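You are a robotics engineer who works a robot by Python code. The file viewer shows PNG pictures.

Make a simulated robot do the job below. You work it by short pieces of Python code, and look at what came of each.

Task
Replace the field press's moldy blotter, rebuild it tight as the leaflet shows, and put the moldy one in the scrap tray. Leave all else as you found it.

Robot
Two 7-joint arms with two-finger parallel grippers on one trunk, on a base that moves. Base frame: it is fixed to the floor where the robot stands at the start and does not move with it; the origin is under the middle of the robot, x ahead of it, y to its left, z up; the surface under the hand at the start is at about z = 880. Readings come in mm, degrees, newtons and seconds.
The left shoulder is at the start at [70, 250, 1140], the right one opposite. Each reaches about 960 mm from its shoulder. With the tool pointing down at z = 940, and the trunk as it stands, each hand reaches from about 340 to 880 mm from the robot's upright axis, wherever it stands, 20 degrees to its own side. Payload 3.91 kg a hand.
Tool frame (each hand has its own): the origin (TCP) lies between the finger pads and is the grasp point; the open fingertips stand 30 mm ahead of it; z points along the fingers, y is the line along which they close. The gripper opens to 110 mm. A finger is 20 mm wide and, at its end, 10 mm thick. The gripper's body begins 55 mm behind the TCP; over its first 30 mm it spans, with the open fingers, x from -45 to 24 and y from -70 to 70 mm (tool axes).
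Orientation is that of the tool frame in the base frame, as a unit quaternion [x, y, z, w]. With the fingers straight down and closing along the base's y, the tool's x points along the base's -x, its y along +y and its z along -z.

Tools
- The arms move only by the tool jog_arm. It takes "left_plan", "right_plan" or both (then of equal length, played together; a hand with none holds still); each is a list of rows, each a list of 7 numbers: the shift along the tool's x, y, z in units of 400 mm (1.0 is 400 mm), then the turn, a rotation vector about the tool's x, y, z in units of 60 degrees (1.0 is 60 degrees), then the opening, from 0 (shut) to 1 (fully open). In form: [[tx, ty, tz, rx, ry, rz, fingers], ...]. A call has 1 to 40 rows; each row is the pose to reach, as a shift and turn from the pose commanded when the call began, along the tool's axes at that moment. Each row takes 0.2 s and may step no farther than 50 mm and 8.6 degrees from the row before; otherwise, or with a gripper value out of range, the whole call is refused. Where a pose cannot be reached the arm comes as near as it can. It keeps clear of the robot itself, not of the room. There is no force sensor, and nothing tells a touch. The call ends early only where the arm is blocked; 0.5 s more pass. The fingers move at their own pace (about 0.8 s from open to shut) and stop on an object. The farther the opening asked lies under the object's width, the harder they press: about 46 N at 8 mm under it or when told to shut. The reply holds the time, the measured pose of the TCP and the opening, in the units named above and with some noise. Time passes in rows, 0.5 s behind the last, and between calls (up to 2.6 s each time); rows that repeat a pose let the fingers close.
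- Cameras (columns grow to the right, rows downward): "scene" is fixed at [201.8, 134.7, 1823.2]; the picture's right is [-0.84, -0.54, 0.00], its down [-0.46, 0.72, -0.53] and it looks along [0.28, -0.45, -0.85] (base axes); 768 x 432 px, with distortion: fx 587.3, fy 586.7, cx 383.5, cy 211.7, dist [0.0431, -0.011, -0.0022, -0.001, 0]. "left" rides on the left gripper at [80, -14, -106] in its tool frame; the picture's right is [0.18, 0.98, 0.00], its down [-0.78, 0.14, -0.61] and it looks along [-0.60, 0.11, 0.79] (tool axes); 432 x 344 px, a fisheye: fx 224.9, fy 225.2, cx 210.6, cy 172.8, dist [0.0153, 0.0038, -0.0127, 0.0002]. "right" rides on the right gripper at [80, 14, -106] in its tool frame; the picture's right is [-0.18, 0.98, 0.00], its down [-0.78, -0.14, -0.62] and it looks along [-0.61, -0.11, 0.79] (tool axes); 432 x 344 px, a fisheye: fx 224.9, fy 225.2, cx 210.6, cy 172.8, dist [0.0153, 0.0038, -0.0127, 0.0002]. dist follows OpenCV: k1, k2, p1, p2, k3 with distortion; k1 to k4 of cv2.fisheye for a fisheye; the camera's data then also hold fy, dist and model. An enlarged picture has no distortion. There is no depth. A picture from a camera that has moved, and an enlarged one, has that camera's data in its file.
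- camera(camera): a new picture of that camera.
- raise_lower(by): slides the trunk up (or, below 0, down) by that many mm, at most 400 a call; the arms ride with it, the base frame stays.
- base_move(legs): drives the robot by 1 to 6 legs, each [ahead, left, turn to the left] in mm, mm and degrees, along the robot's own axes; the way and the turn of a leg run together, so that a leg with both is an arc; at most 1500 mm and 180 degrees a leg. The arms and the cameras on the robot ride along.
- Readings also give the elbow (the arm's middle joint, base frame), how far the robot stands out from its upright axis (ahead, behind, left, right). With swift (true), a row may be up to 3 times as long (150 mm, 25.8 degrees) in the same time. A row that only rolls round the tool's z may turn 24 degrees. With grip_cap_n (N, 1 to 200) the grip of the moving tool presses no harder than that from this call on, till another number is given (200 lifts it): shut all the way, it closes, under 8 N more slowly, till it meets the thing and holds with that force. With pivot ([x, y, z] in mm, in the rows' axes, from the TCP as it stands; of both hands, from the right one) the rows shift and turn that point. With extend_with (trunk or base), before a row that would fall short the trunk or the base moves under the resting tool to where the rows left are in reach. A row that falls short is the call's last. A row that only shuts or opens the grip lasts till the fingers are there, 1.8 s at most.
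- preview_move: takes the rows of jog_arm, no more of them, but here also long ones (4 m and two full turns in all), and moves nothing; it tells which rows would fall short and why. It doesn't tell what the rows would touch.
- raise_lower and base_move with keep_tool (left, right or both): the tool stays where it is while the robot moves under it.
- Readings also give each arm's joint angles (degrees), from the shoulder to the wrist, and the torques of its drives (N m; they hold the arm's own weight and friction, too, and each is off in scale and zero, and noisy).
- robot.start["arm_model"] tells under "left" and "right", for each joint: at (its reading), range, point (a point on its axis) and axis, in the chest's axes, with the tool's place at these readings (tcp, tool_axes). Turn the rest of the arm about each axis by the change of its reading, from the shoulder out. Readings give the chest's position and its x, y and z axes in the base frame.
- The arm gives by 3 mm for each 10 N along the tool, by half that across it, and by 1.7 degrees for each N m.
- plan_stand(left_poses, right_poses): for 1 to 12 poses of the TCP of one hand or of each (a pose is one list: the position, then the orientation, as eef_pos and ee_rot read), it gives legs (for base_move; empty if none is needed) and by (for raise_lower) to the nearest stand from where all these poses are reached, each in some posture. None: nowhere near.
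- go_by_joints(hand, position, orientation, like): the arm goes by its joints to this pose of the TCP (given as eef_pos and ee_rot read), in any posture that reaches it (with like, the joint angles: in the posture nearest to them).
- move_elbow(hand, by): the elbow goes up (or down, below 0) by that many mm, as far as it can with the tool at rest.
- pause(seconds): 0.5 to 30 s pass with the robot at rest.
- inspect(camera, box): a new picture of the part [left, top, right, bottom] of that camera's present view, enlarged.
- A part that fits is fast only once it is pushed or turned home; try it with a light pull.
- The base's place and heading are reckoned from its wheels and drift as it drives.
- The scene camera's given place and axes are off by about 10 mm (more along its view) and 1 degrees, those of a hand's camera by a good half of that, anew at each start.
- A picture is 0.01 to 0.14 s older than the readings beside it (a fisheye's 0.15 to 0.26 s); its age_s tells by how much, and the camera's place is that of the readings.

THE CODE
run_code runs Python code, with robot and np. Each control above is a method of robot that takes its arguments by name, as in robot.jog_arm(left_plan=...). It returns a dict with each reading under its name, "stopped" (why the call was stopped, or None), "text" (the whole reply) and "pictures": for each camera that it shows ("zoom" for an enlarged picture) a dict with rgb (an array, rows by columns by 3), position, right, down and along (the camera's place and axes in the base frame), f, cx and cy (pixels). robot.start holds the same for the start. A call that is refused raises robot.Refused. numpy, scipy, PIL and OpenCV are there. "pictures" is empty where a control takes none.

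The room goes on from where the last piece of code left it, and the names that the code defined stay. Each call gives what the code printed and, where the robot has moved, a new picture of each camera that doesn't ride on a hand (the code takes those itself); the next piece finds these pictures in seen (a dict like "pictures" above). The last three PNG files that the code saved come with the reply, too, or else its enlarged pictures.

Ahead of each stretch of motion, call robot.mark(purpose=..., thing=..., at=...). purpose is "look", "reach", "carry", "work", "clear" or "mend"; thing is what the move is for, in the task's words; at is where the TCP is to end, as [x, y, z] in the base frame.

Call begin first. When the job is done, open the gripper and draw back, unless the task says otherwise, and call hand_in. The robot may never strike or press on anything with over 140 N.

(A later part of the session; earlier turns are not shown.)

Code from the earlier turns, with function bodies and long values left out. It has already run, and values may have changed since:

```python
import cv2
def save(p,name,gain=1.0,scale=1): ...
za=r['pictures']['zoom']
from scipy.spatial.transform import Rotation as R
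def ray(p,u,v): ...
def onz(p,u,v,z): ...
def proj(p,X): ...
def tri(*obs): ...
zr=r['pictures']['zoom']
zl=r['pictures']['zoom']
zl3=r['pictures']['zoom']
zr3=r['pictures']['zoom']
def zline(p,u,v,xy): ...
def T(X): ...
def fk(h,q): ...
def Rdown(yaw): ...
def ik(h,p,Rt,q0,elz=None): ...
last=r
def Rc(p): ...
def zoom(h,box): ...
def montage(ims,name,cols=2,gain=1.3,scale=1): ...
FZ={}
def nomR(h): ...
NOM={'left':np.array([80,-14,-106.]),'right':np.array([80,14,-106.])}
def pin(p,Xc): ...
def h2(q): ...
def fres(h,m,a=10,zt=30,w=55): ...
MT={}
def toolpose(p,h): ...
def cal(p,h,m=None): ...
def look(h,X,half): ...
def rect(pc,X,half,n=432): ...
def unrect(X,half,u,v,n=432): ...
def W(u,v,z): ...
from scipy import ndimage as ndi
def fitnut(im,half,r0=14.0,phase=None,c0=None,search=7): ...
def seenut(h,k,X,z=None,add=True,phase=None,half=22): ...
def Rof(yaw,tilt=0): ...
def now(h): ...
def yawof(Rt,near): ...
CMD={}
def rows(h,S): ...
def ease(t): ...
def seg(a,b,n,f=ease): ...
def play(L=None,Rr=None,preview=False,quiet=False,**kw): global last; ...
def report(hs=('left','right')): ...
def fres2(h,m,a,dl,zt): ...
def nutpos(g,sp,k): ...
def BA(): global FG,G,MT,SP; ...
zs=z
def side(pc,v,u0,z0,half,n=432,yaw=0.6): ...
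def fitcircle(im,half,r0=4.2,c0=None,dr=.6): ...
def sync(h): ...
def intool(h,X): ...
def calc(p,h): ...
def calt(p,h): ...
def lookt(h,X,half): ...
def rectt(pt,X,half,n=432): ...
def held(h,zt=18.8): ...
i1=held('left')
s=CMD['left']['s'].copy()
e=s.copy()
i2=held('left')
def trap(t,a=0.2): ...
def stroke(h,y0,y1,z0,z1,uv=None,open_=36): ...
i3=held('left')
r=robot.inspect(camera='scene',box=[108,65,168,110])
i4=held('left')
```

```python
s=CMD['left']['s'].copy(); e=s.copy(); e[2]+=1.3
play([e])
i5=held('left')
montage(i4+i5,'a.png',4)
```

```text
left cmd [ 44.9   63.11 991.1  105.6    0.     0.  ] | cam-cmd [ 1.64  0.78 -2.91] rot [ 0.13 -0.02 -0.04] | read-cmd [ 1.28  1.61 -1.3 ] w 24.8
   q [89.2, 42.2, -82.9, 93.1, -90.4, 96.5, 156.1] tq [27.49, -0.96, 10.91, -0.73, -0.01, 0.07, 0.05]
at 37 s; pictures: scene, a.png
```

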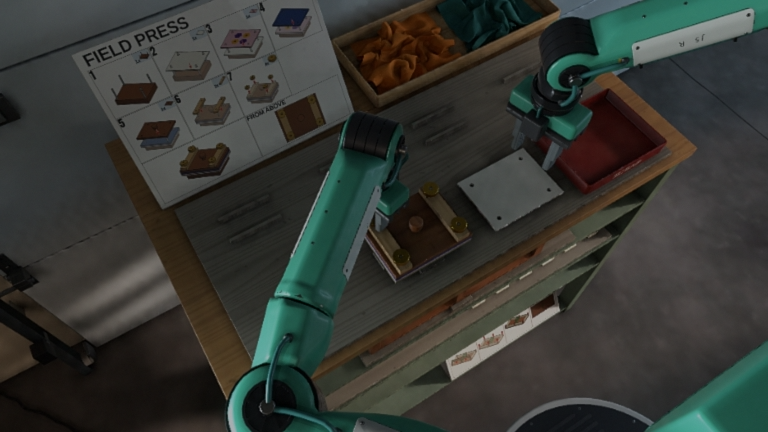

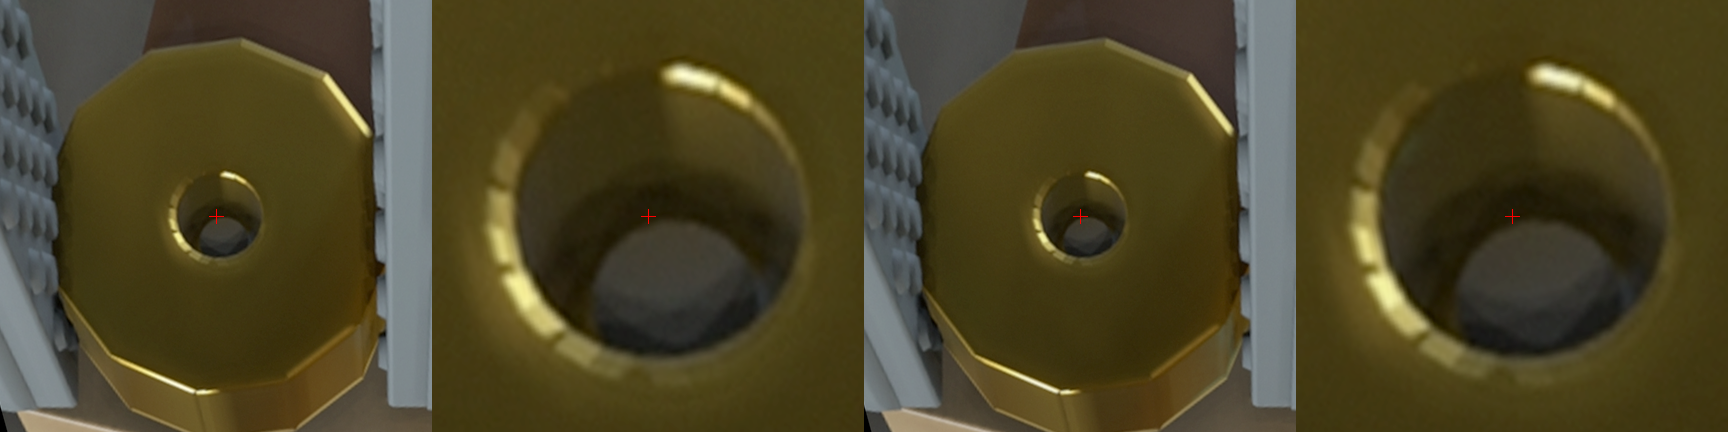

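```python
play(stroke('left',-209.4,105.6,988.6,991.5))
i6=held('left')
montage(i5+i6,'a.png',4)
```

```text
left cmd [ 44.9   63.11 991.5  105.6    0.     0.  ] | cam-cmd [ 1.37  0.31 -2.13] rot [-0.04  0.17  0.12] | read-cmd [ 2.36  0.23 -1.6 ] w 24.8
   q [89.7, 42.1, -83.6, 93.0, -90.3, 96.2, 156.1] tq [27.3, 1.03, 11.33, -1.48, -0.48, 0.02, 0.13]
at 45 s; pictures: scene, a.png
```

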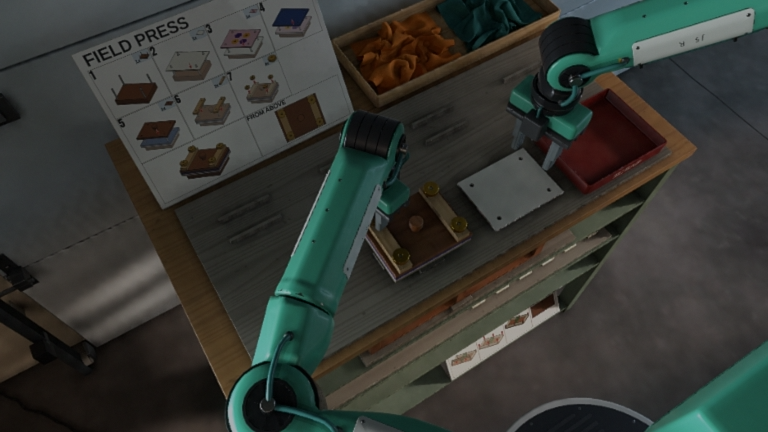

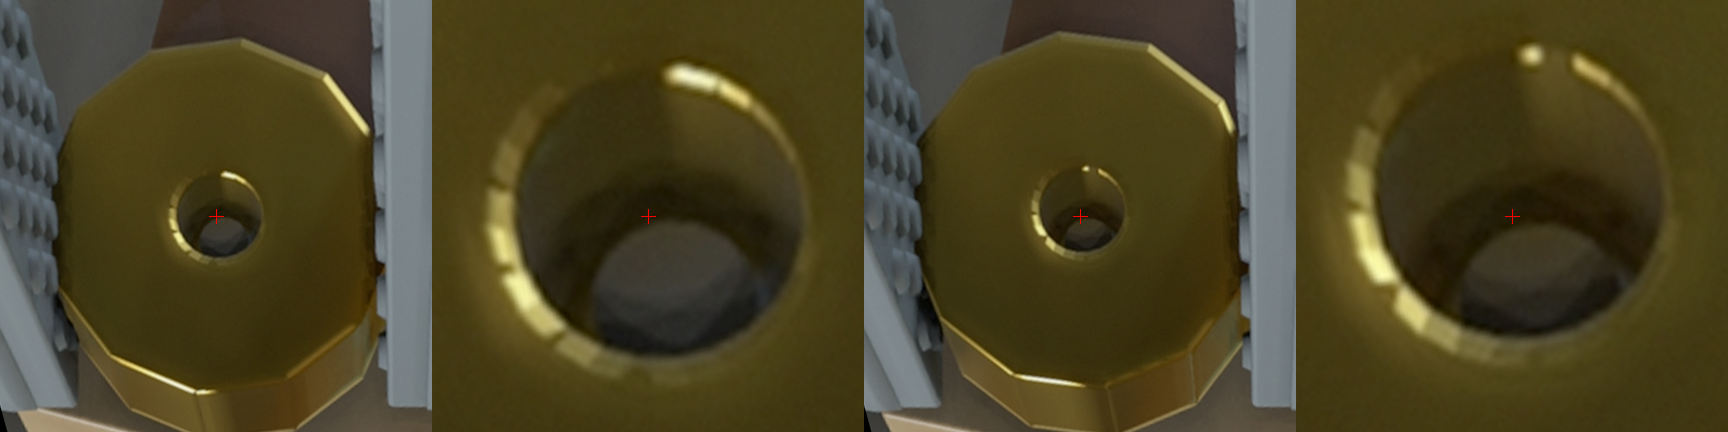

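```python
def bg(h):
    X=[22,0,36]; return rectt(lookt(h,X,32),X,26)
def shift(a,b,rowsel=slice(300,432)):
    f=lambda i: ndi.gaussian_filter(np.log(i.astype(np.float32).mean(2)+10),1.5)
    A,B=f(a),f(b); best=[]
    for d in range(-10,40):
        x=A[230:380,40:400]; y=B[230+d:380+d,40:400]; best.append((np.corrcoef(x.ravel(),y.ravel())[0,1],d))
    return max(best)
b6=bg('left'); rise=3.4
play(stroke('left',-209.4,105.6,986.1+rise,986.1+rise+2.9)); rise+=.875
i7=held('left'); b7=bg('left'); print(shift(b6,b7))
montage([b6,b7]+i7,'a.png',4)
```

```text
left cmd [ 44.9   63.11 992.4  105.6    0.     0.  ] | cam-cmd [ 0.86  1.27 -0.68] rot [-0.08 -0.    0.03] | read-cmd [1.17 0.89 0.8 ] w 24.8
   q [89.5, 42.2, -83.1, 93.1, -90.3, 96.5, 156.1] tq [24.95, -0.25, 9.84, -0.58, 0.12, 0.05, 0.09]
(np.float64(0.9928048782028008), 4)
at 53 s; pictures: scene, a.png
```

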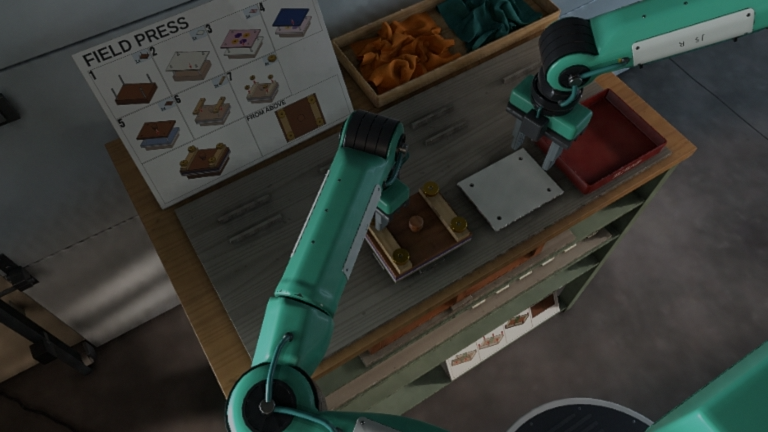

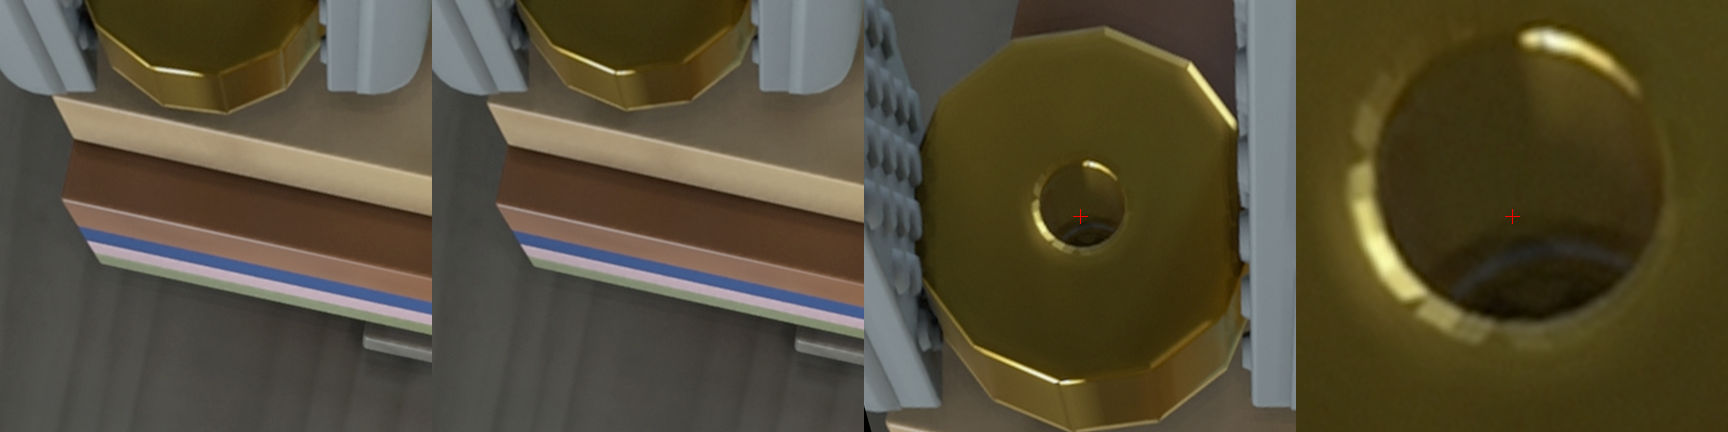

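```python
robot.mark(purpose='carry',thing='nut of the field press',at=W(30,190,925).tolist())
s=CMD['left']['s'].copy(); e=s.copy(); e[2]+=4
play([e])
i8=held('left'); b8=bg('left'); print(shift(b7,b8))
montage([b7,b8]+i8,'a.png',4)
# mat height from the left camera: rail corners seen now and before
p=robot.camera(camera='left')['pictures']['left']; save(p,'b.png',1.3,2)
```

```text
left cmd [ 44.9   63.11 996.4  105.6    0.     0.  ] | cam-cmd [ 1.34 -0.77 -1.22] rot [-0.07  0.03  0.1 ] | read-cmd [ 0.97  1.57 -1.3 ] w 24.8
   q [89.8, 42.1, -83.0, 92.9, -90.1, 96.8, 156.0] tq [24.6, -0.83, 9.96, -0.54, 0.2, -0.06, 0.09]
(np.float64(0.8772392505432088), 6)
at 54 s; pictures: scene, a.png, b.png
```

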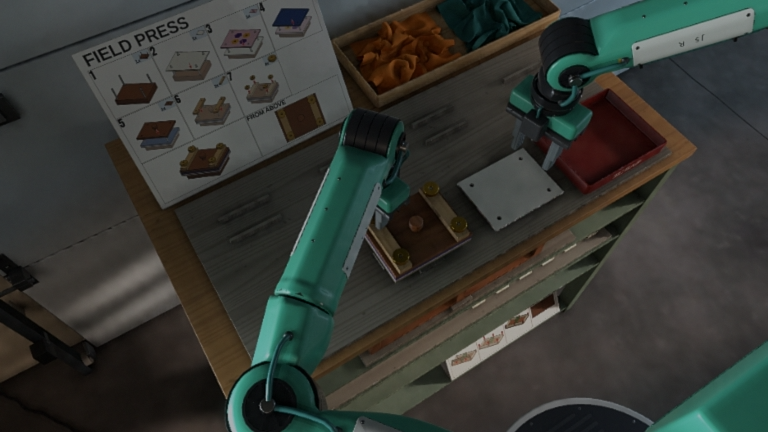

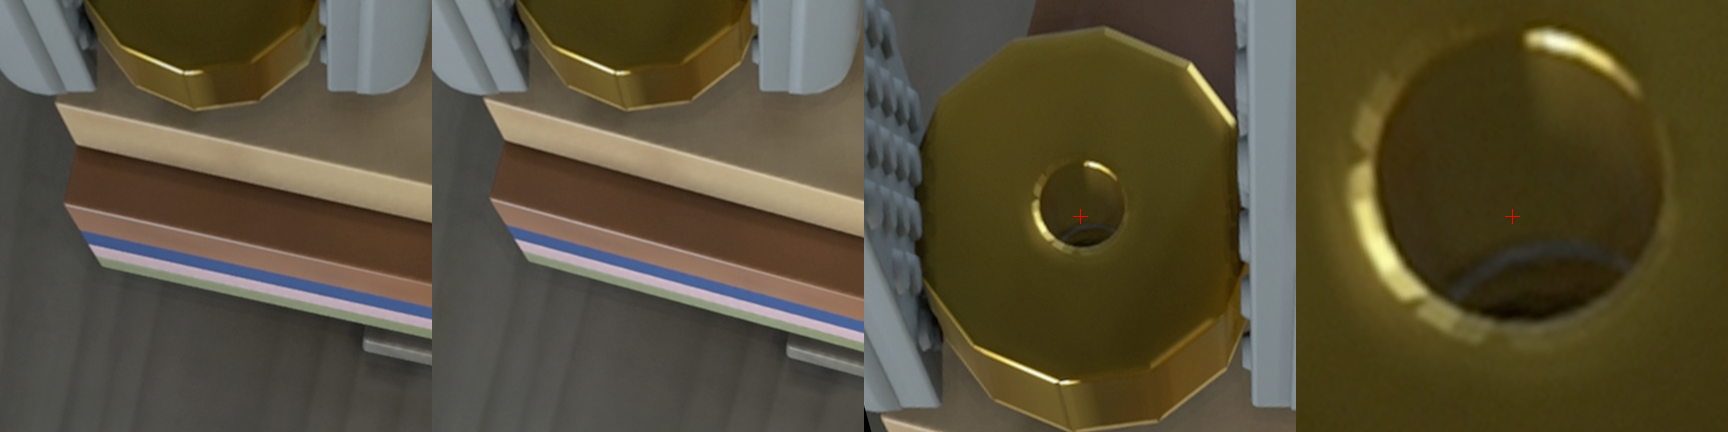

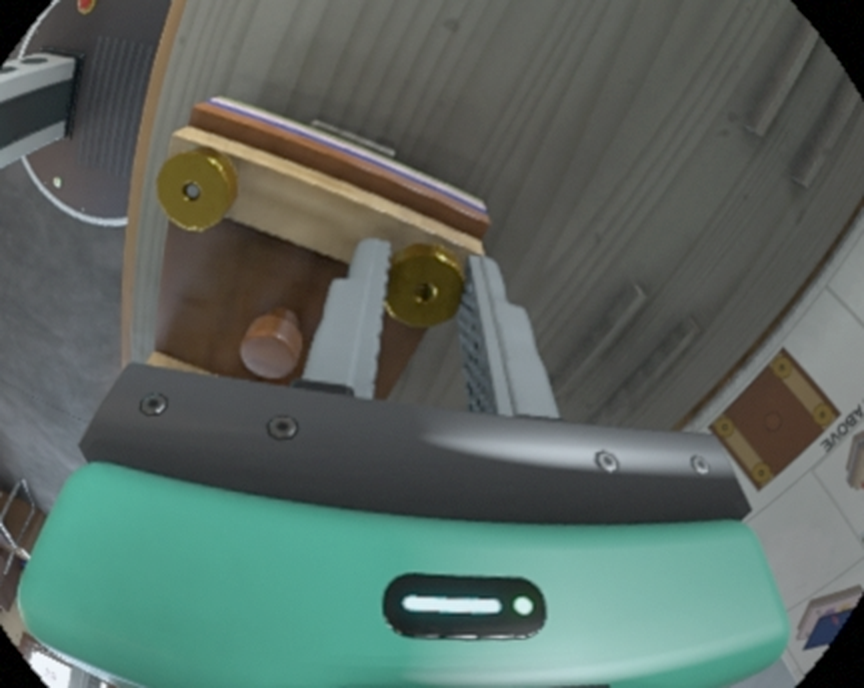

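```python
za2=robot.inspect(camera='scene',box=[352,200,432,290])['pictures']['zoom']
a=za['rgb'].astype(float).mean(2); b=za2['rgb'].astype(float).mean(2)
save({'rgb':np.stack([a,b,b],2)},'a.png',1.8,1.6)
z2=look('left',W(3,82,920),75); save(z2,'b.png',1.4,2.5)
```

```text
at 54 s; pictures: a.png, b.png
```

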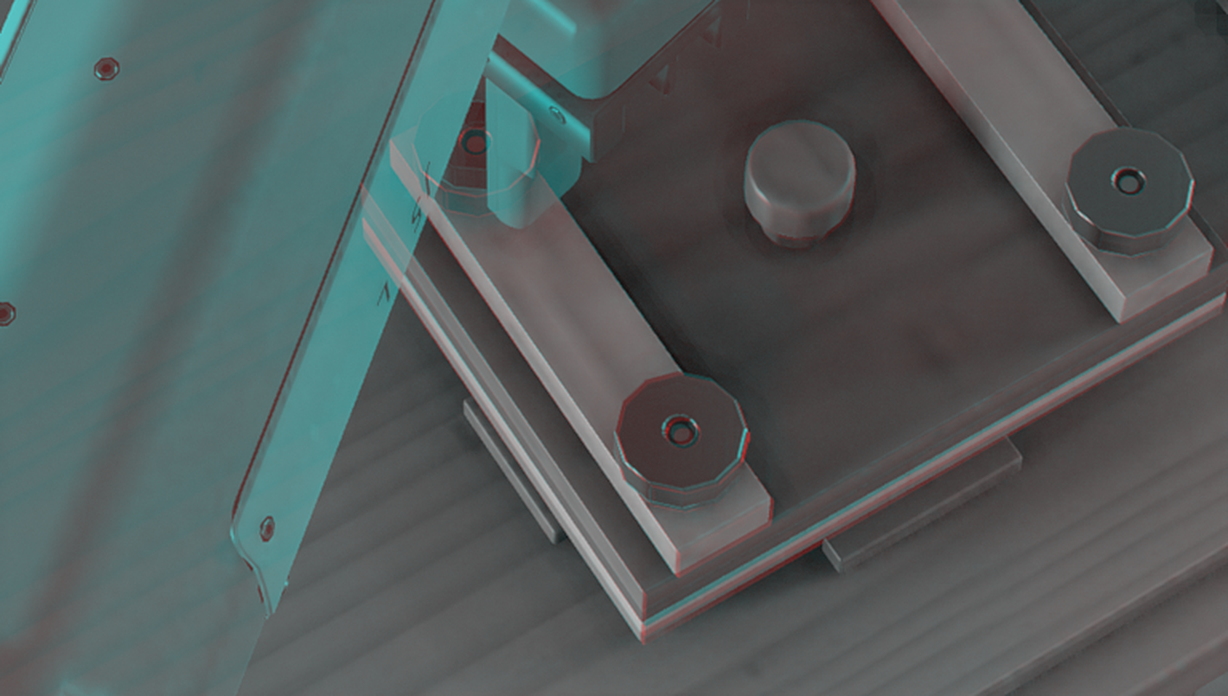

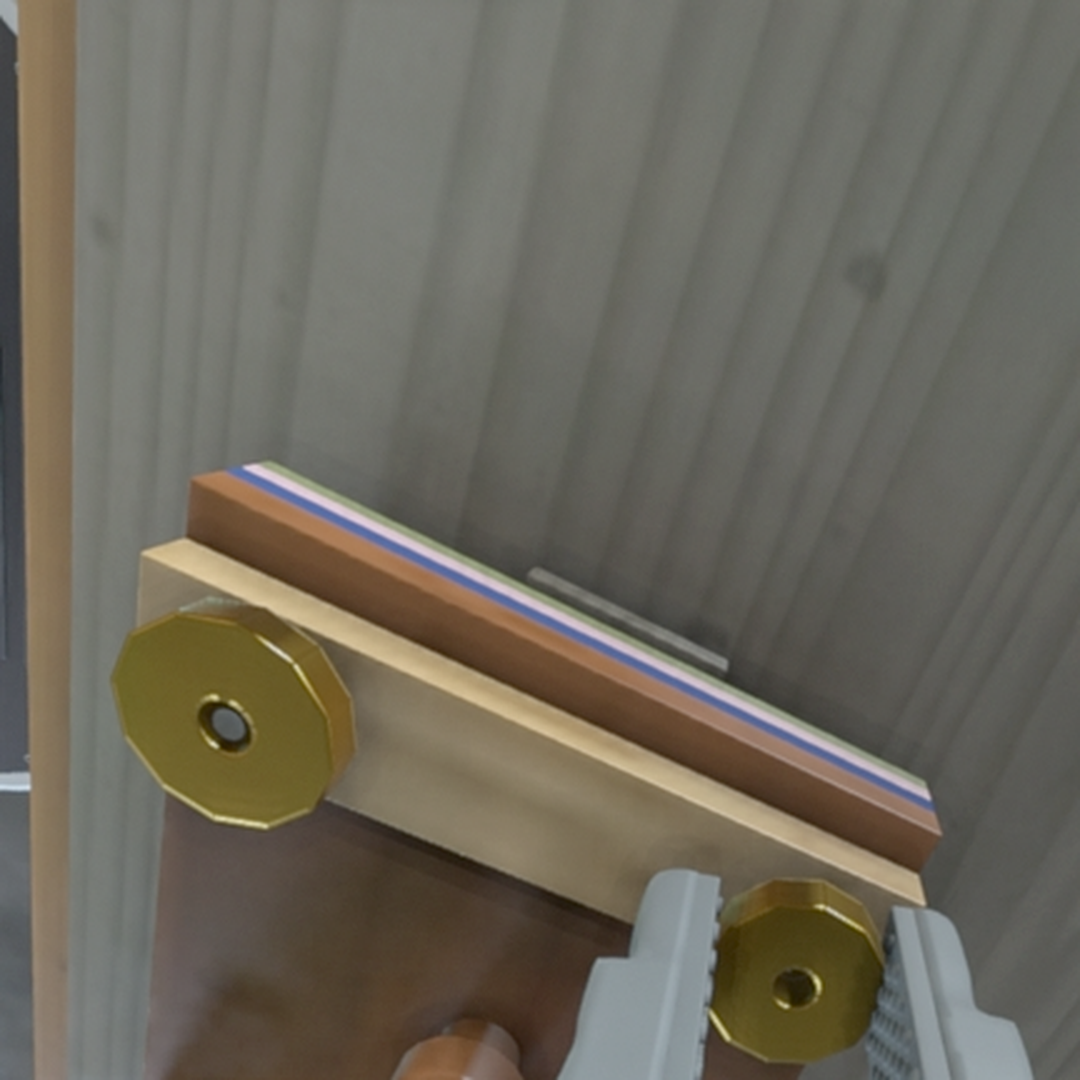

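```python
b9=bg('left'); i9=held('left'); report(['left'])
def ov(a,b): 
    a=a.astype(float).mean(2); b=b.astype(float).mean(2); return np.stack([a,b,b],2).astype(np.uint8)
montage([ov(b6,b7),ov(b7,b8),ov(b8,b9),i9[1]],'a.png',2,1.4,1.8)
z3=look('right',W(-30,-71,935),30)
montage([ov(zs['rgb'],z3['rgb'])],'b.png',1,1.4,2)
```

```text
left cmd [ 44.9   63.11 996.4  105.6    0.     0.  ] | cam-cmd [ 1.34 -0.77 -1.22] rot [-0.07  0.03  0.1 ] | read-cmd [ 0.97  1.57 -1.3 ] w 24.8
   q [89.8, 42.1, -83.0, 92.9, -90.1, 96.8, 156.0] tq [24.6, -0.83, 9.96, -0.54, 0.2, -0.06, 0.09]
at 54 s; pictures: a.png, b.png
```

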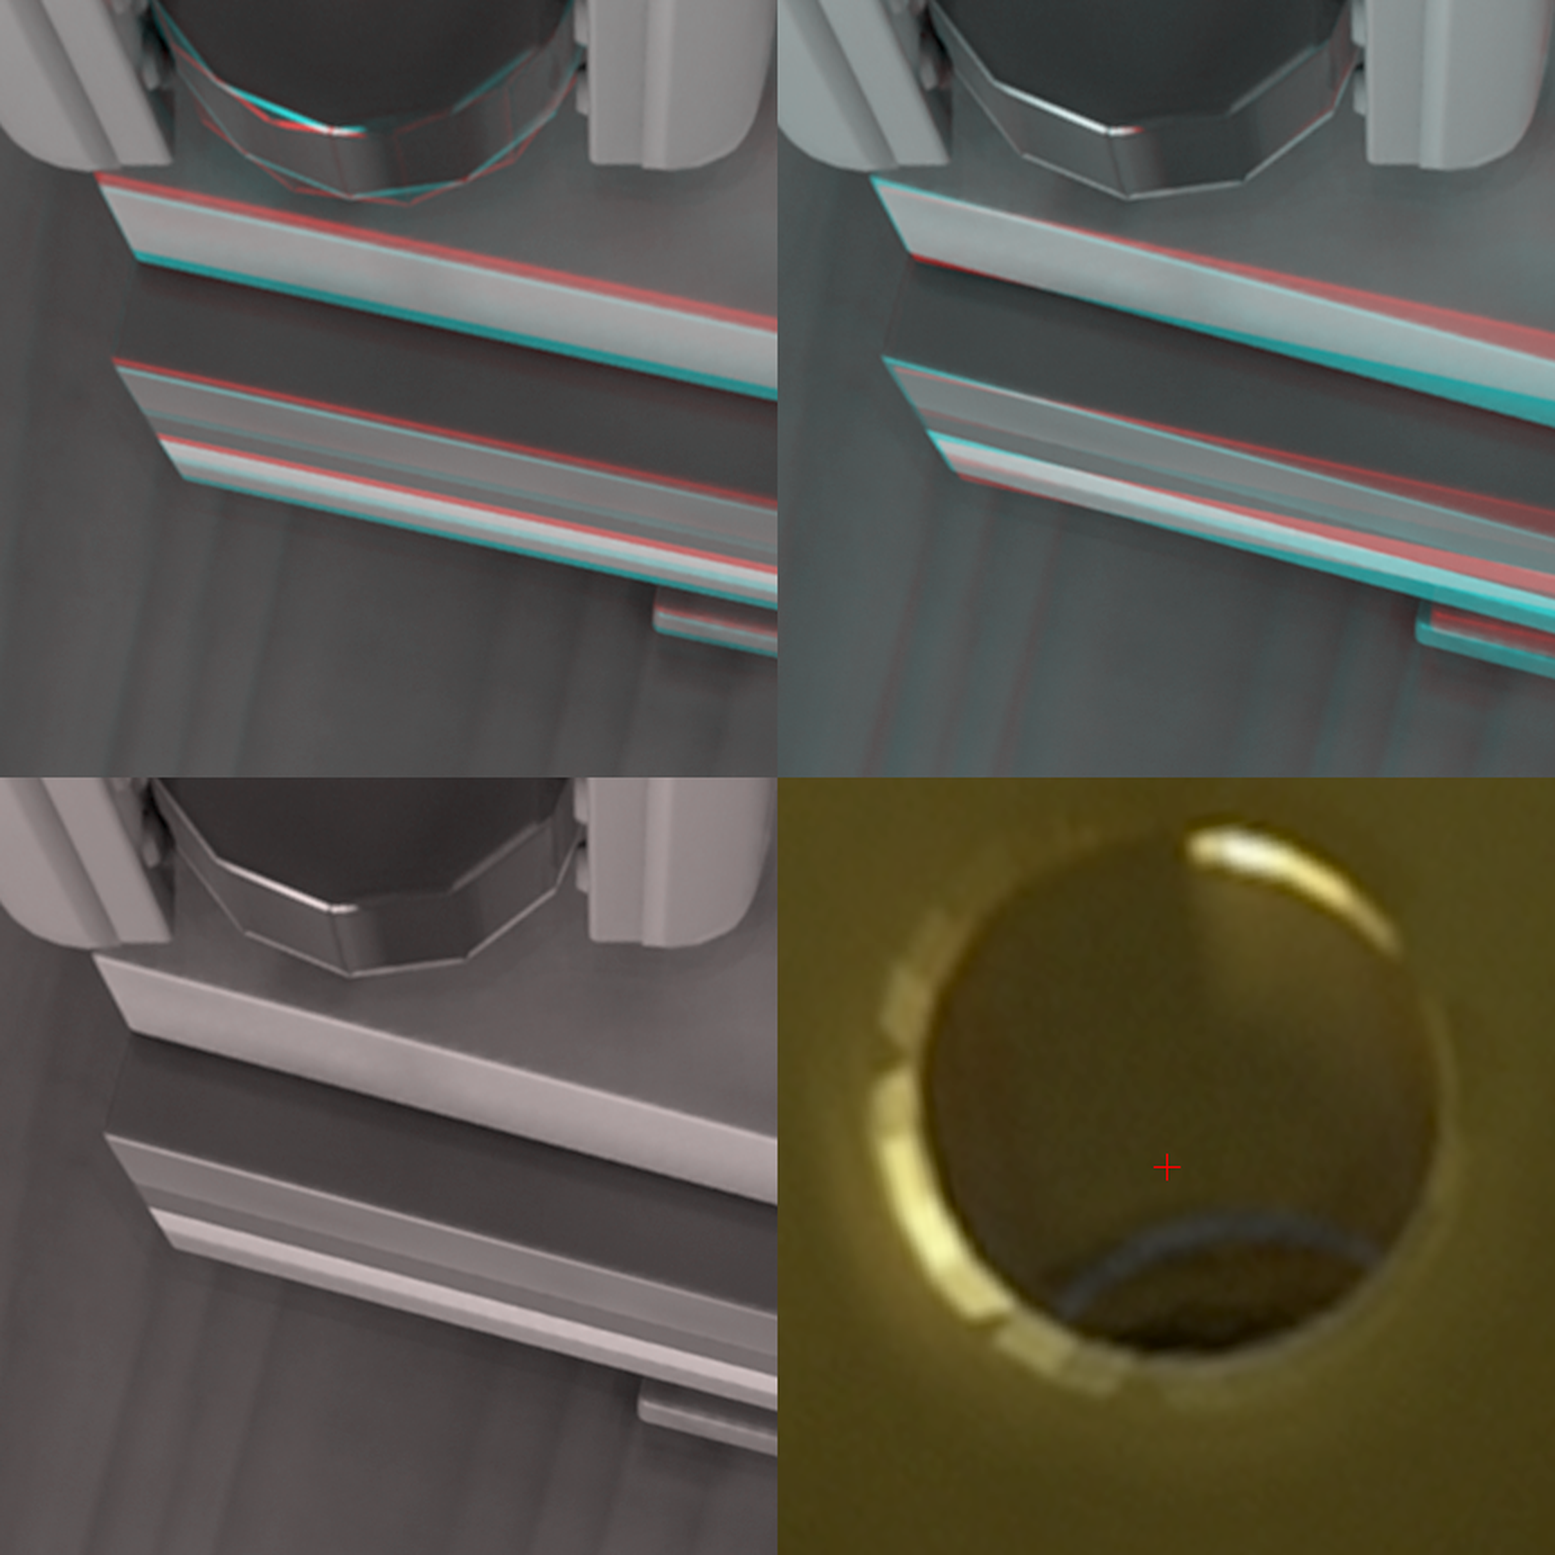

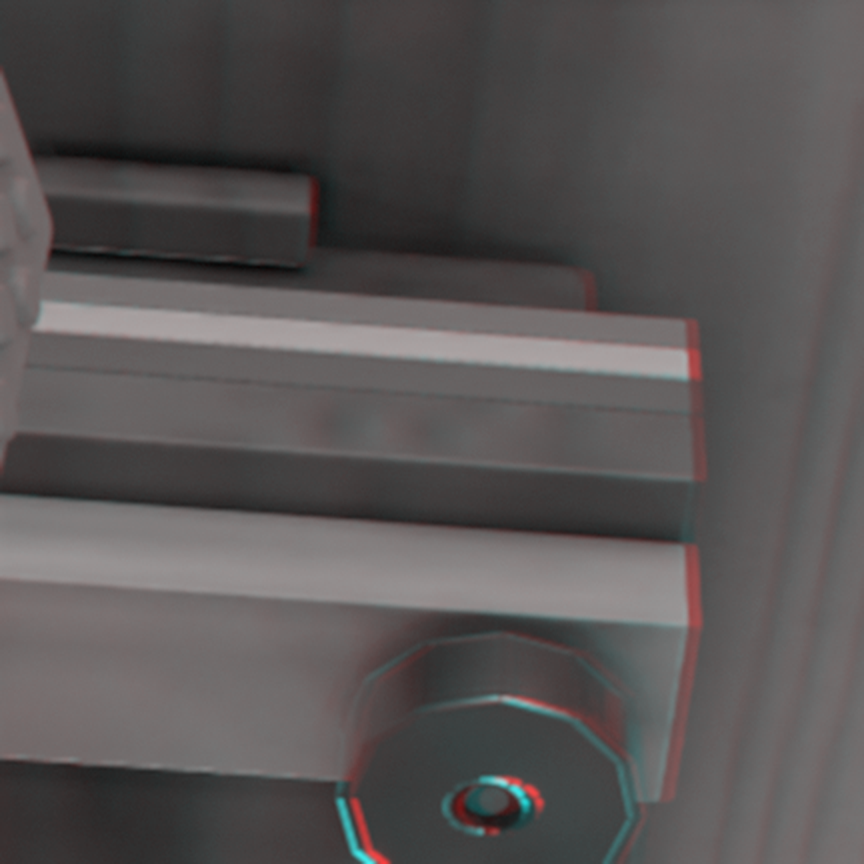

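```python
for a,b in [((282,306),(238,369)),((695,544),(715,475)),((286,478),(149,570)),((666,680),(597,664)),((720,520),(707,422)),((303,284),(239,313))]:
    X,e=tri((cal(zl3,'left'),*h2(a)),(cal(zr3,'right'),*h2(b))); print(T(X),e)
X,e=tri((cal(zr,'right'),181,374),(cal(zl,'left'),274,237));print('nut',T(X),e)
z4=look('left',W(172,185,898),30)
ims=[]
for zz in (890,895):
    X=W(160,190,zz); ims+=[rect(cal(FZ['l4'],'left'),X,35),rect(calc(z4,'left'),X,35)]
montage(ims,'a.png',4,1.5)
```

```text
[178.24 -30.97 904.56] [1.1, 1.1]
[178.39  68.46 904.86] [1.6, 1.6]
[227.77 -31.12 904.66] [0.7, 0.7]
[228.38  68.32 904.94] [1.3, 1.3]
[173.56  68.12 893.26] [1.5, 1.5]
[172.4  -32.08 896.46] [2.4, 2.4]
nut [ 48.58  55.79 967.19] [1.3, 1.3]
at 54 s; pictures: a.png
```

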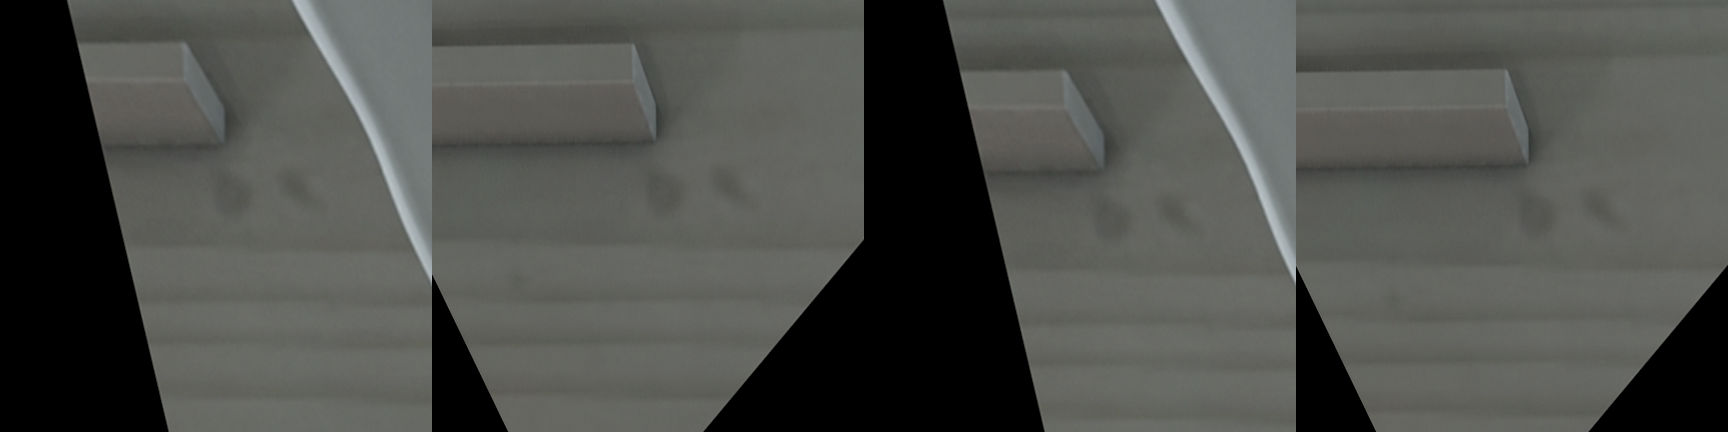

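```python
def cl(t): return min(max(t,0),1)
def arc(a,b,zc,n,t0=.2,t1=.8,ta=.35,tb=.6,g=None,yt=None):
    a=np.array(a,float);b=np.array(b,float);S=[]
    for i in range(1,n+1):
        t=i/n; s=a+(b-a)*ease(cl((t-t0)/(t1-t0)))
        y0,y1=yt or (t0,t1)
        s[3]=a[3]+(b[3]-a[3])*trap(cl((t-y0)/(y1-y0)))
        s[2]=a[2]+(zc-a[2])*ease(cl(t/ta))+(b[2]-zc)*ease(cl((t-tb)/(1-tb)))
        if g is not None: s[5]=g
        S.append(s)
    return S
def withg(s,g): s=np.array(s,float); s[5]=g; return s
SPOT={'FL':[45,165,925.8,105.6]}
L=arc(CMD['left']['s'],[45,165,925.8,105.6,0,0],1014,15,t0=.2,t1=.7,ta=.27,tb=.5)
Rr=arc(CMD['right']['s'],[-39.5,-52.5,1018,-82.1,0,44],1080,15,t0=.15,t1=.85,tb=.3)
robot.mark(purpose='carry',thing='nut of the field press',at=W(45,165,925.8).tolist())
play(L,Rr)
montage(held('left')[:1]+[lookt('left',[0,0,28],35)['rgb'],robot.camera(camera='right')['pictures']['right']['rgb']],'a.png',3,1.4,1.3)
```

```text
left cmd [ 45.  165.  925.8 105.6   0.    0. ] | cam-cmd [ 0.83  0.36 -2.22] rot [ 0.   -0.06  0.22] | read-cmd [ 0.51  2.65 -0.5 ] w 24.8
   q [83.9, 52.1, -84.9, 91.8, -93.9, 90.3, 144.7] tq [23.15, 1.0, 9.54, -0.84, -0.31, 0.08, 0.09]
right cmd [ -39.5  -52.5 1018.   -82.1    0.    44. ] | cam-cmd [-0.16 -0.91 -0.38] rot [-0.43 -0.09 -0.21] | read-cmd [ 1.26 -1.96  0.  ] w 44.3
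   q [127.0, -6.9, -126.8, 83.8, -42.2, 62.0, 147.1] tq [31.11, 4.48, 7.34, -5.18, 0.0, 0.0, 0.03]
at 57 s; pictures: scene, a.png
```

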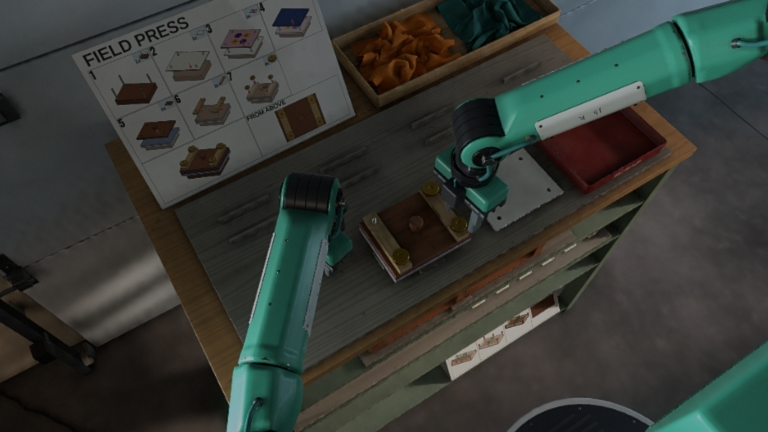

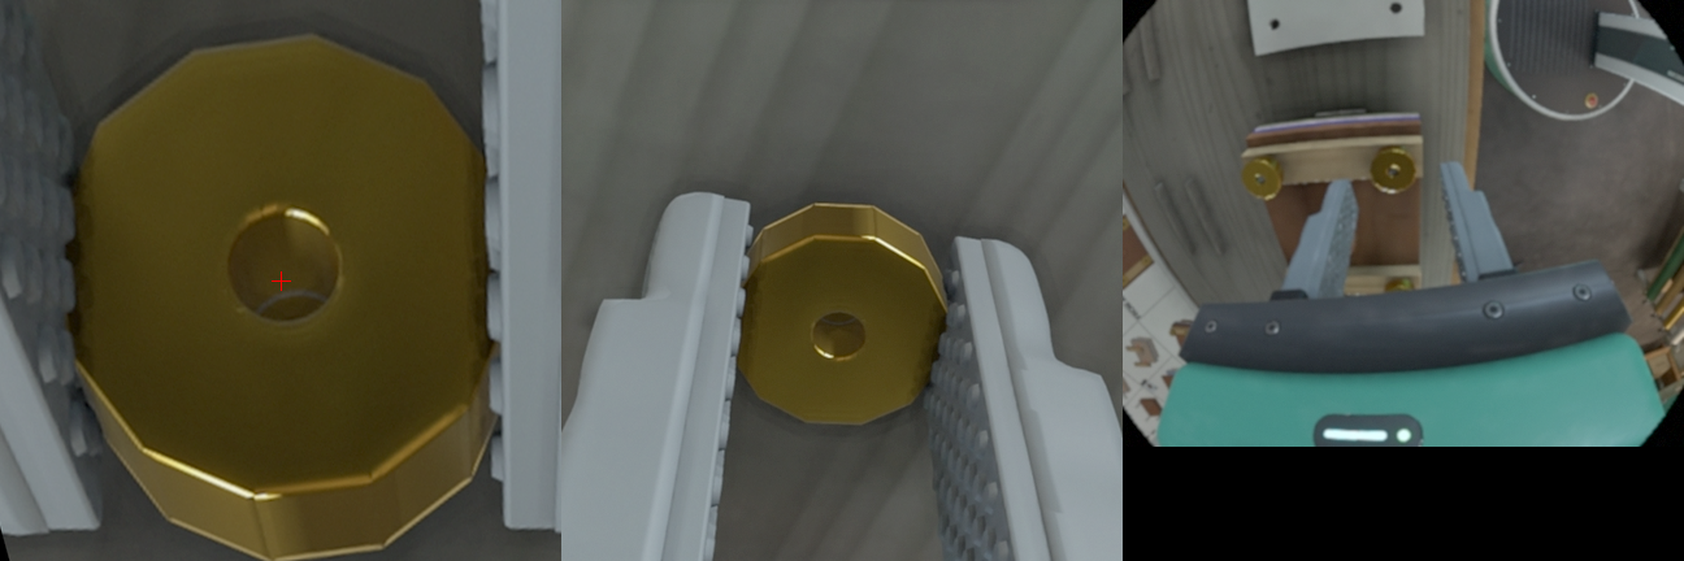

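```python
def lookc(h,X,half):
    p=calc(robot.camera(camera=h)['pictures'][h],h)
    u,v=proj(p,X)[0]; s=max(half*225/np.linalg.norm(np.array(X)-p['position']),8)
    b=[max(u-s,0),max(v-s,0),min(u+s,431),min(v+s,343)]
    if b[2]-b[0]<8 or b[3]-b[1]<8: return None
    return calc(zoom(h,b),h)
def nutray(h,X,half=18,phase=None):
    pc=lookc(h,X,half+3); im=rect(pc,X,half); cx,cy,r,ph,o=fitnut(im,half,phase=phase)
    Y=unrect(X,half,cx,cy); return pc,proj(pc,Y)[0],Y,r,ph,o
from scipy.optimize import brentq
a=nutray('right',W(-39.5,-52.5,966.6),phase=.5); b=nutray('right',W(44.8,-51.9,966.6),phase=.5)
zz=brentq(lambda z:np.linalg.norm(onz(a[0],*a[1],z)-onz(b[0],*b[1],z))-84.25,940,990)
print(T(a[2]),T(b[2]),a[3],b[3],zz,T(onz(a[0],*a[1],zz)),T(onz(b[0],*b[1],zz)))
j0=held('left')
montage([a[5],b[5]]+j0,'a.png',4)
```

```text
[-36.77 -50.87 966.6 ] [ 47.14 -51.36 966.6 ] 13.477024026551788 13.891053556093286 965.9984696538094 [-36.75 -50.55 966.  ] [ 47.5  -51.05 966.  ]
at 57 s; pictures: a.png
```

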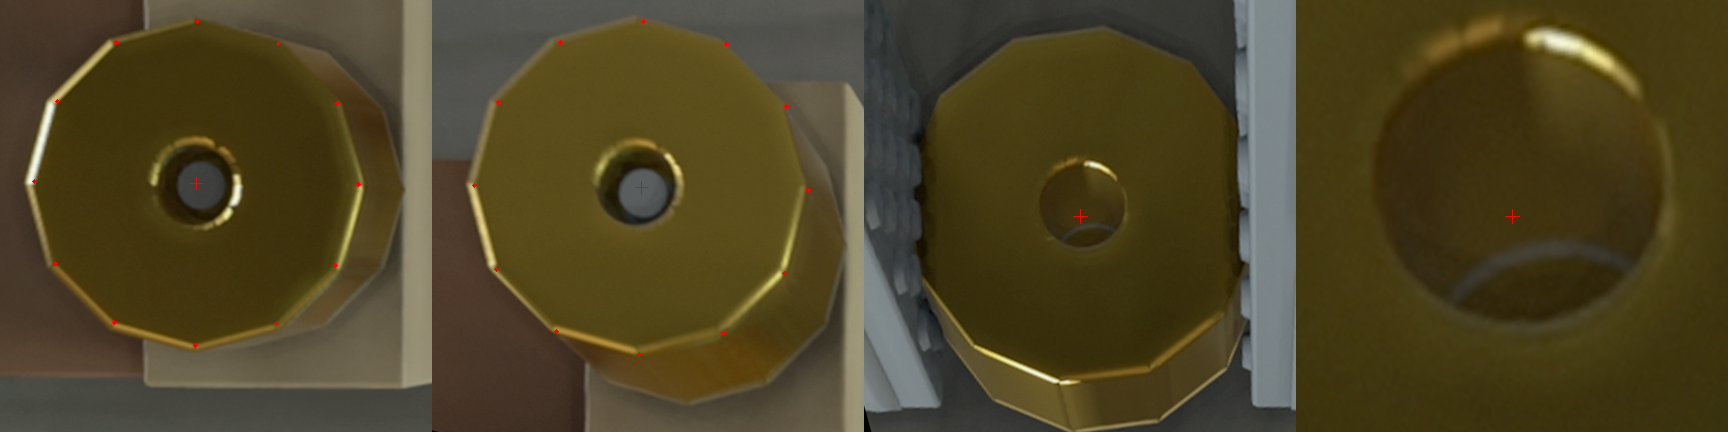

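```python
CMD['right']['R']=CMD['right']['R']@R.from_rotvec(np.radians([-.2,-.15,0])).as_matrix()
a=nutray('right',W(-37,-50.5,966),phase=.0); print(T(a[2]))
t=T(a[2])
robot.mark(purpose='reach',thing='nut of the field press',at=W(t[0],t[1],985).tolist())
sl=withg(CMD['left']['s'],40)
play([sl]*7,seg(CMD['right']['s'],[t[0],t[1],985,-82.1,0,38],6)+[np.array([t[0],t[1],985,-82.1,0,38])])
j1=held('left'); k0=held('right')
montage(j1+k0,'a.png',4)
a=nutray('right',W(-37,-50.5,966),phase=.0); b=nutray('right',W(47.5,-51,966),phase=.0)
zz=brentq(lambda z:np.linalg.norm(onz(a[0],*a[1],z)-onz(b[0],*b[1],z))-84.25,940,990)
print(zz,T(onz(a[0],*a[1],zz)),T(onz(b[0],*b[1],zz)))
```

```text
[-36.94 -50.44 966.  ]
left cmd [ 45.  165.  925.8 105.6   0.   40. ] | cam-cmd [ 0.88  1.68 -1.8 ] rot [ 0.04 -0.08  0.18] | read-cmd [-0.17  2.45  0.2 ] w 40.0
   q [83.9, 52.1, -84.9, 91.8, -93.9, 90.3, 144.6] tq [22.75, 1.75, 9.26, -0.46, -0.29, 0.08, 0.05]
right cmd [-36.94 -50.44 985.   -82.1    0.    38.  ] | cam-cmd [ 0.03 -1.99  0.35] rot [ 0.04 -0.1   0.17] | read-cmd [ 0.79 -1.63  0.8 ] w 39.1
   q [124.7, -8.2, -128.7, 84.0, -43.7, 58.7, 148.2] tq [30.37, 4.03, 7.06, -4.98, 0.01, 0.07, -0.02]
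966.3555661629459 [-37.2  -51.01 966.36] [ 47.05 -50.98 966.36]
at 59 s; pictures: scene, a.png
```

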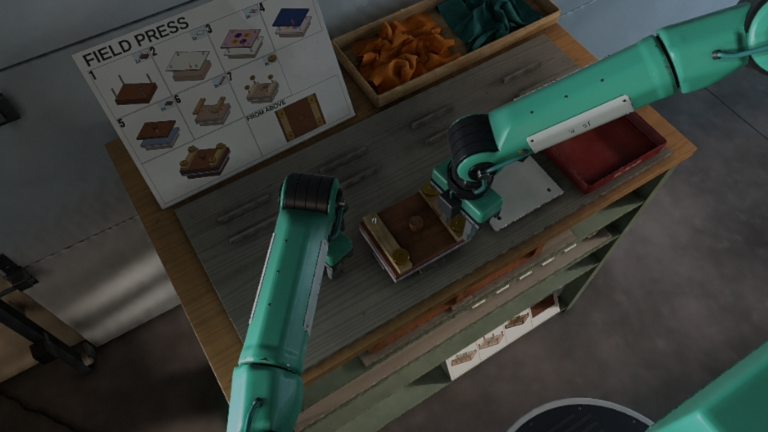

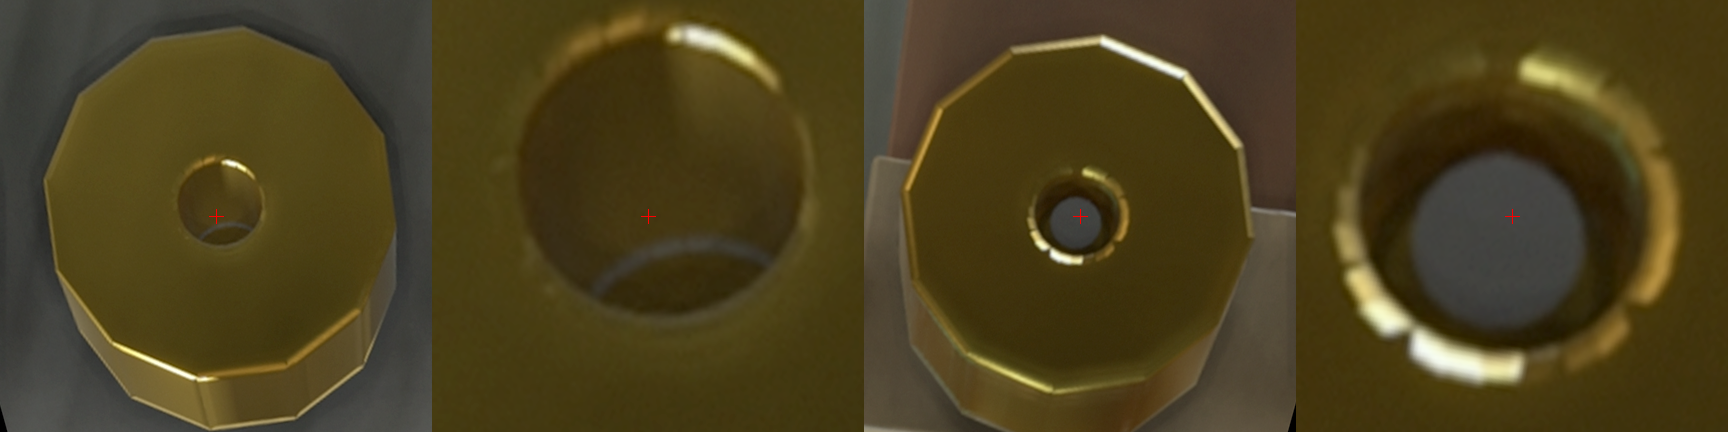

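```python
s=CMD['right']['s'].copy(); c=withg(s,0); c[:2]=[-37.1,-50.7]
robot.mark(purpose='work',thing='nut of the field press (unscrew)',at=W(*c[:3]).tolist())
e=c.copy(); e[3]=226; e[2]=986.2
sl=CMD['left']['s'].copy(); el=sl.copy(); el[:3]=[20,185,1020]
play(arc(sl,el,1020,12,t0=.3,t1=1,ta=.8,tb=.9),[c]*4+seg(c,e,17,trap),quiet=True)
robot.pause(seconds=0.5); report(['right']); k1=held('right')
montage(k0+k1,'a.png',4)
```

```text
right cmd [-37.1 -50.7 986.2 226.    0.    0. ] | cam-cmd [-0.3  -1.6  -0.37] rot [ 0.12 -0.15 -0.29] | read-cmd [ 0.33 -2.65  0.3 ] w 26.4
   q [100.2, 2.6, -96.7, 84.4, -79.5, 84.6, -145.5] tq [36.01, 0.65, 12.91, -1.09, 0.26, 0.28, 0.04]
at 64 s; pictures: scene, a.png
```

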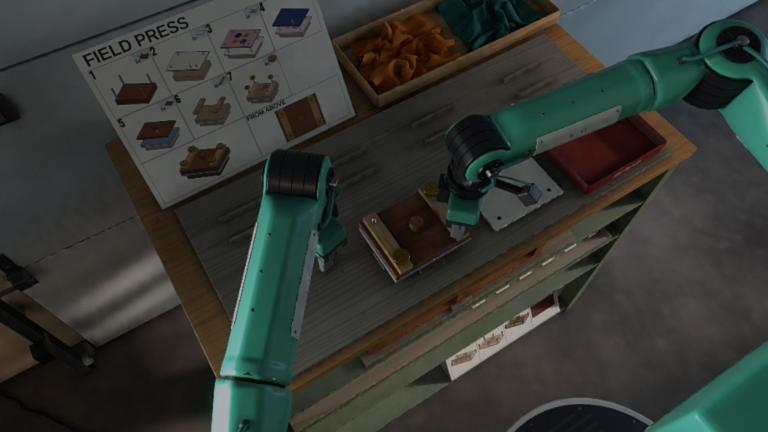

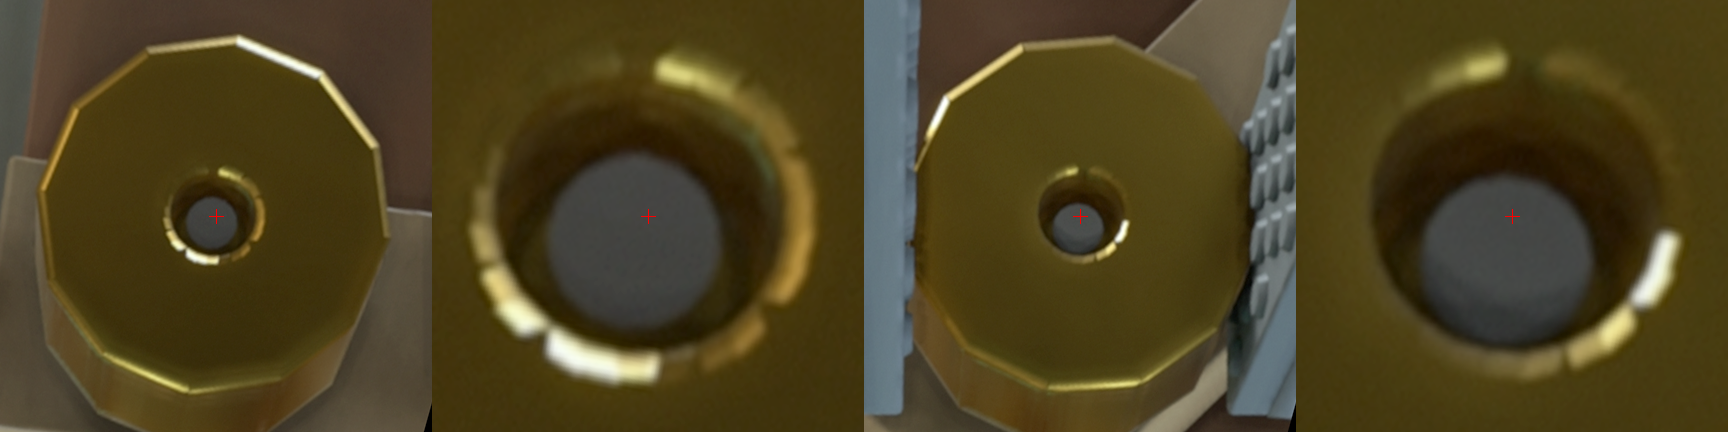

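```python
rise=0.85
for i in range(3):
    play(None,stroke('right',-76,239,985+rise,985+rise+(.9 if i<2 else 2.9)),quiet=True); rise+=.875
    print(last['right_gripper_width'],last['right_joint angles'],last['right_joint torques'],last['time_s'])
robot.pause(seconds=0.5); report(['right']); k2=held('right')
montage(k1+k2,'a.png',4)
```

```text
25.0 [100.0, 2.5, -96.3, 84.0, -79.6, 85.1, -158.7] [33.88, 0.51, 12.25, -2.28, -0.38, -0.07, -0.04] 73.1
25.0 [99.1, 2.5, -95.5, 84.1, -80.6, 85.9, -158.2] [37.04, 0.12, 14.23, -1.07, 0.22, 0.26, 0.01] 81.8
25.0 [99.4, 2.6, -95.2, 84.2, -80.5, 86.3, -158.1] [35.18, 1.13, 13.95, -0.99, 0.19, 0.13, -0.02] 90.2
right cmd [-37.1 -50.7 990.5 239.    0.    0. ] | cam-cmd [-1.29 -1.6   2.26] rot [0.06 0.25 0.02] | read-cmd [-1.19 -2.46  1.3 ] w 25.0
   q [99.4, 2.6, -95.2, 84.2, -80.5, 86.3, -158.1] tq [35.18, 1.13, 13.95, -0.99, 0.19, 0.13, -0.02]
at 91 s; pictures: scene, a.png
```

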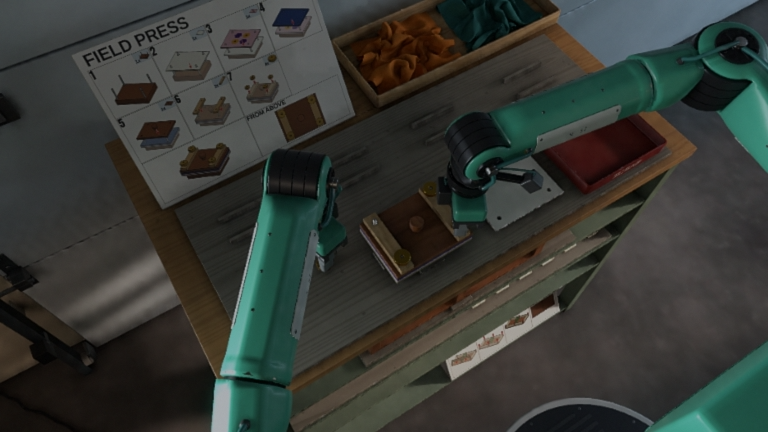

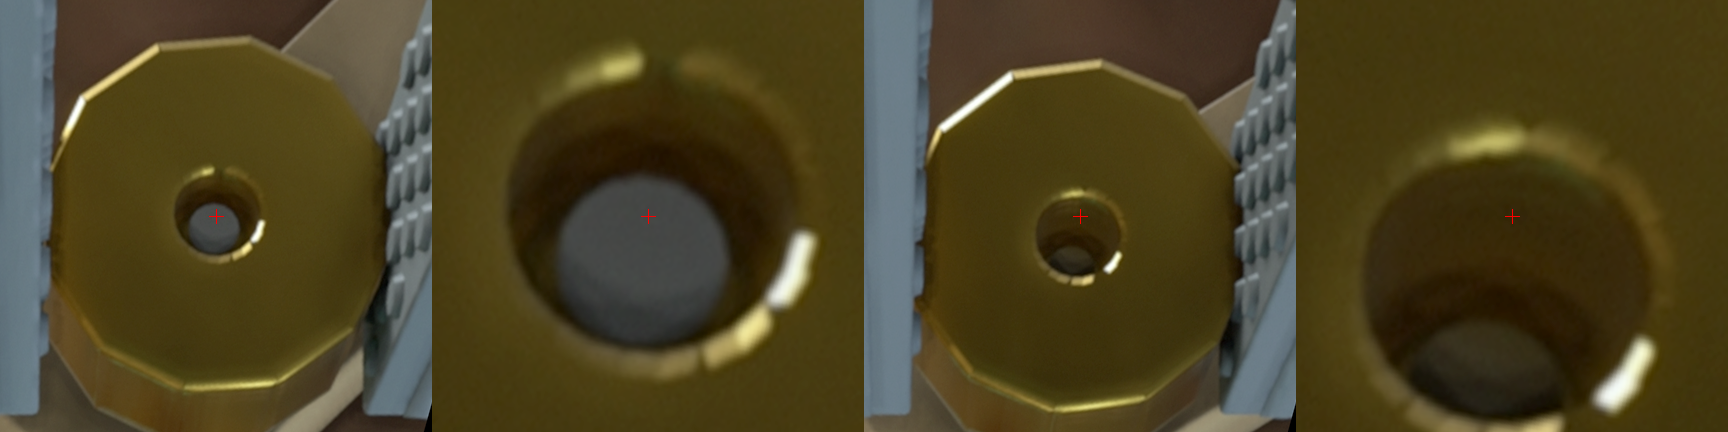

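```python
play(None,stroke('right',14,239,987.6,990.5),quiet=True)
robot.pause(seconds=0.5); report(['right']); k3=held('right')
montage(k2+k3,'a.png',4)
```

```text
right cmd [-37.1 -50.7 990.5 239.    0.    0. ] | cam-cmd [-0.94 -0.43  2.2 ] rot [-0.05  0.07 -0.09] | read-cmd [-0.4  -1.77  2.3 ] w 25.0
   q [99.3, 2.5, -95.0, 83.9, -80.4, 86.5, -158.4] tq [33.31, -0.44, 12.32, -0.89, 0.29, -0.11, 0.03]
at 99 s; pictures: scene, a.png
```

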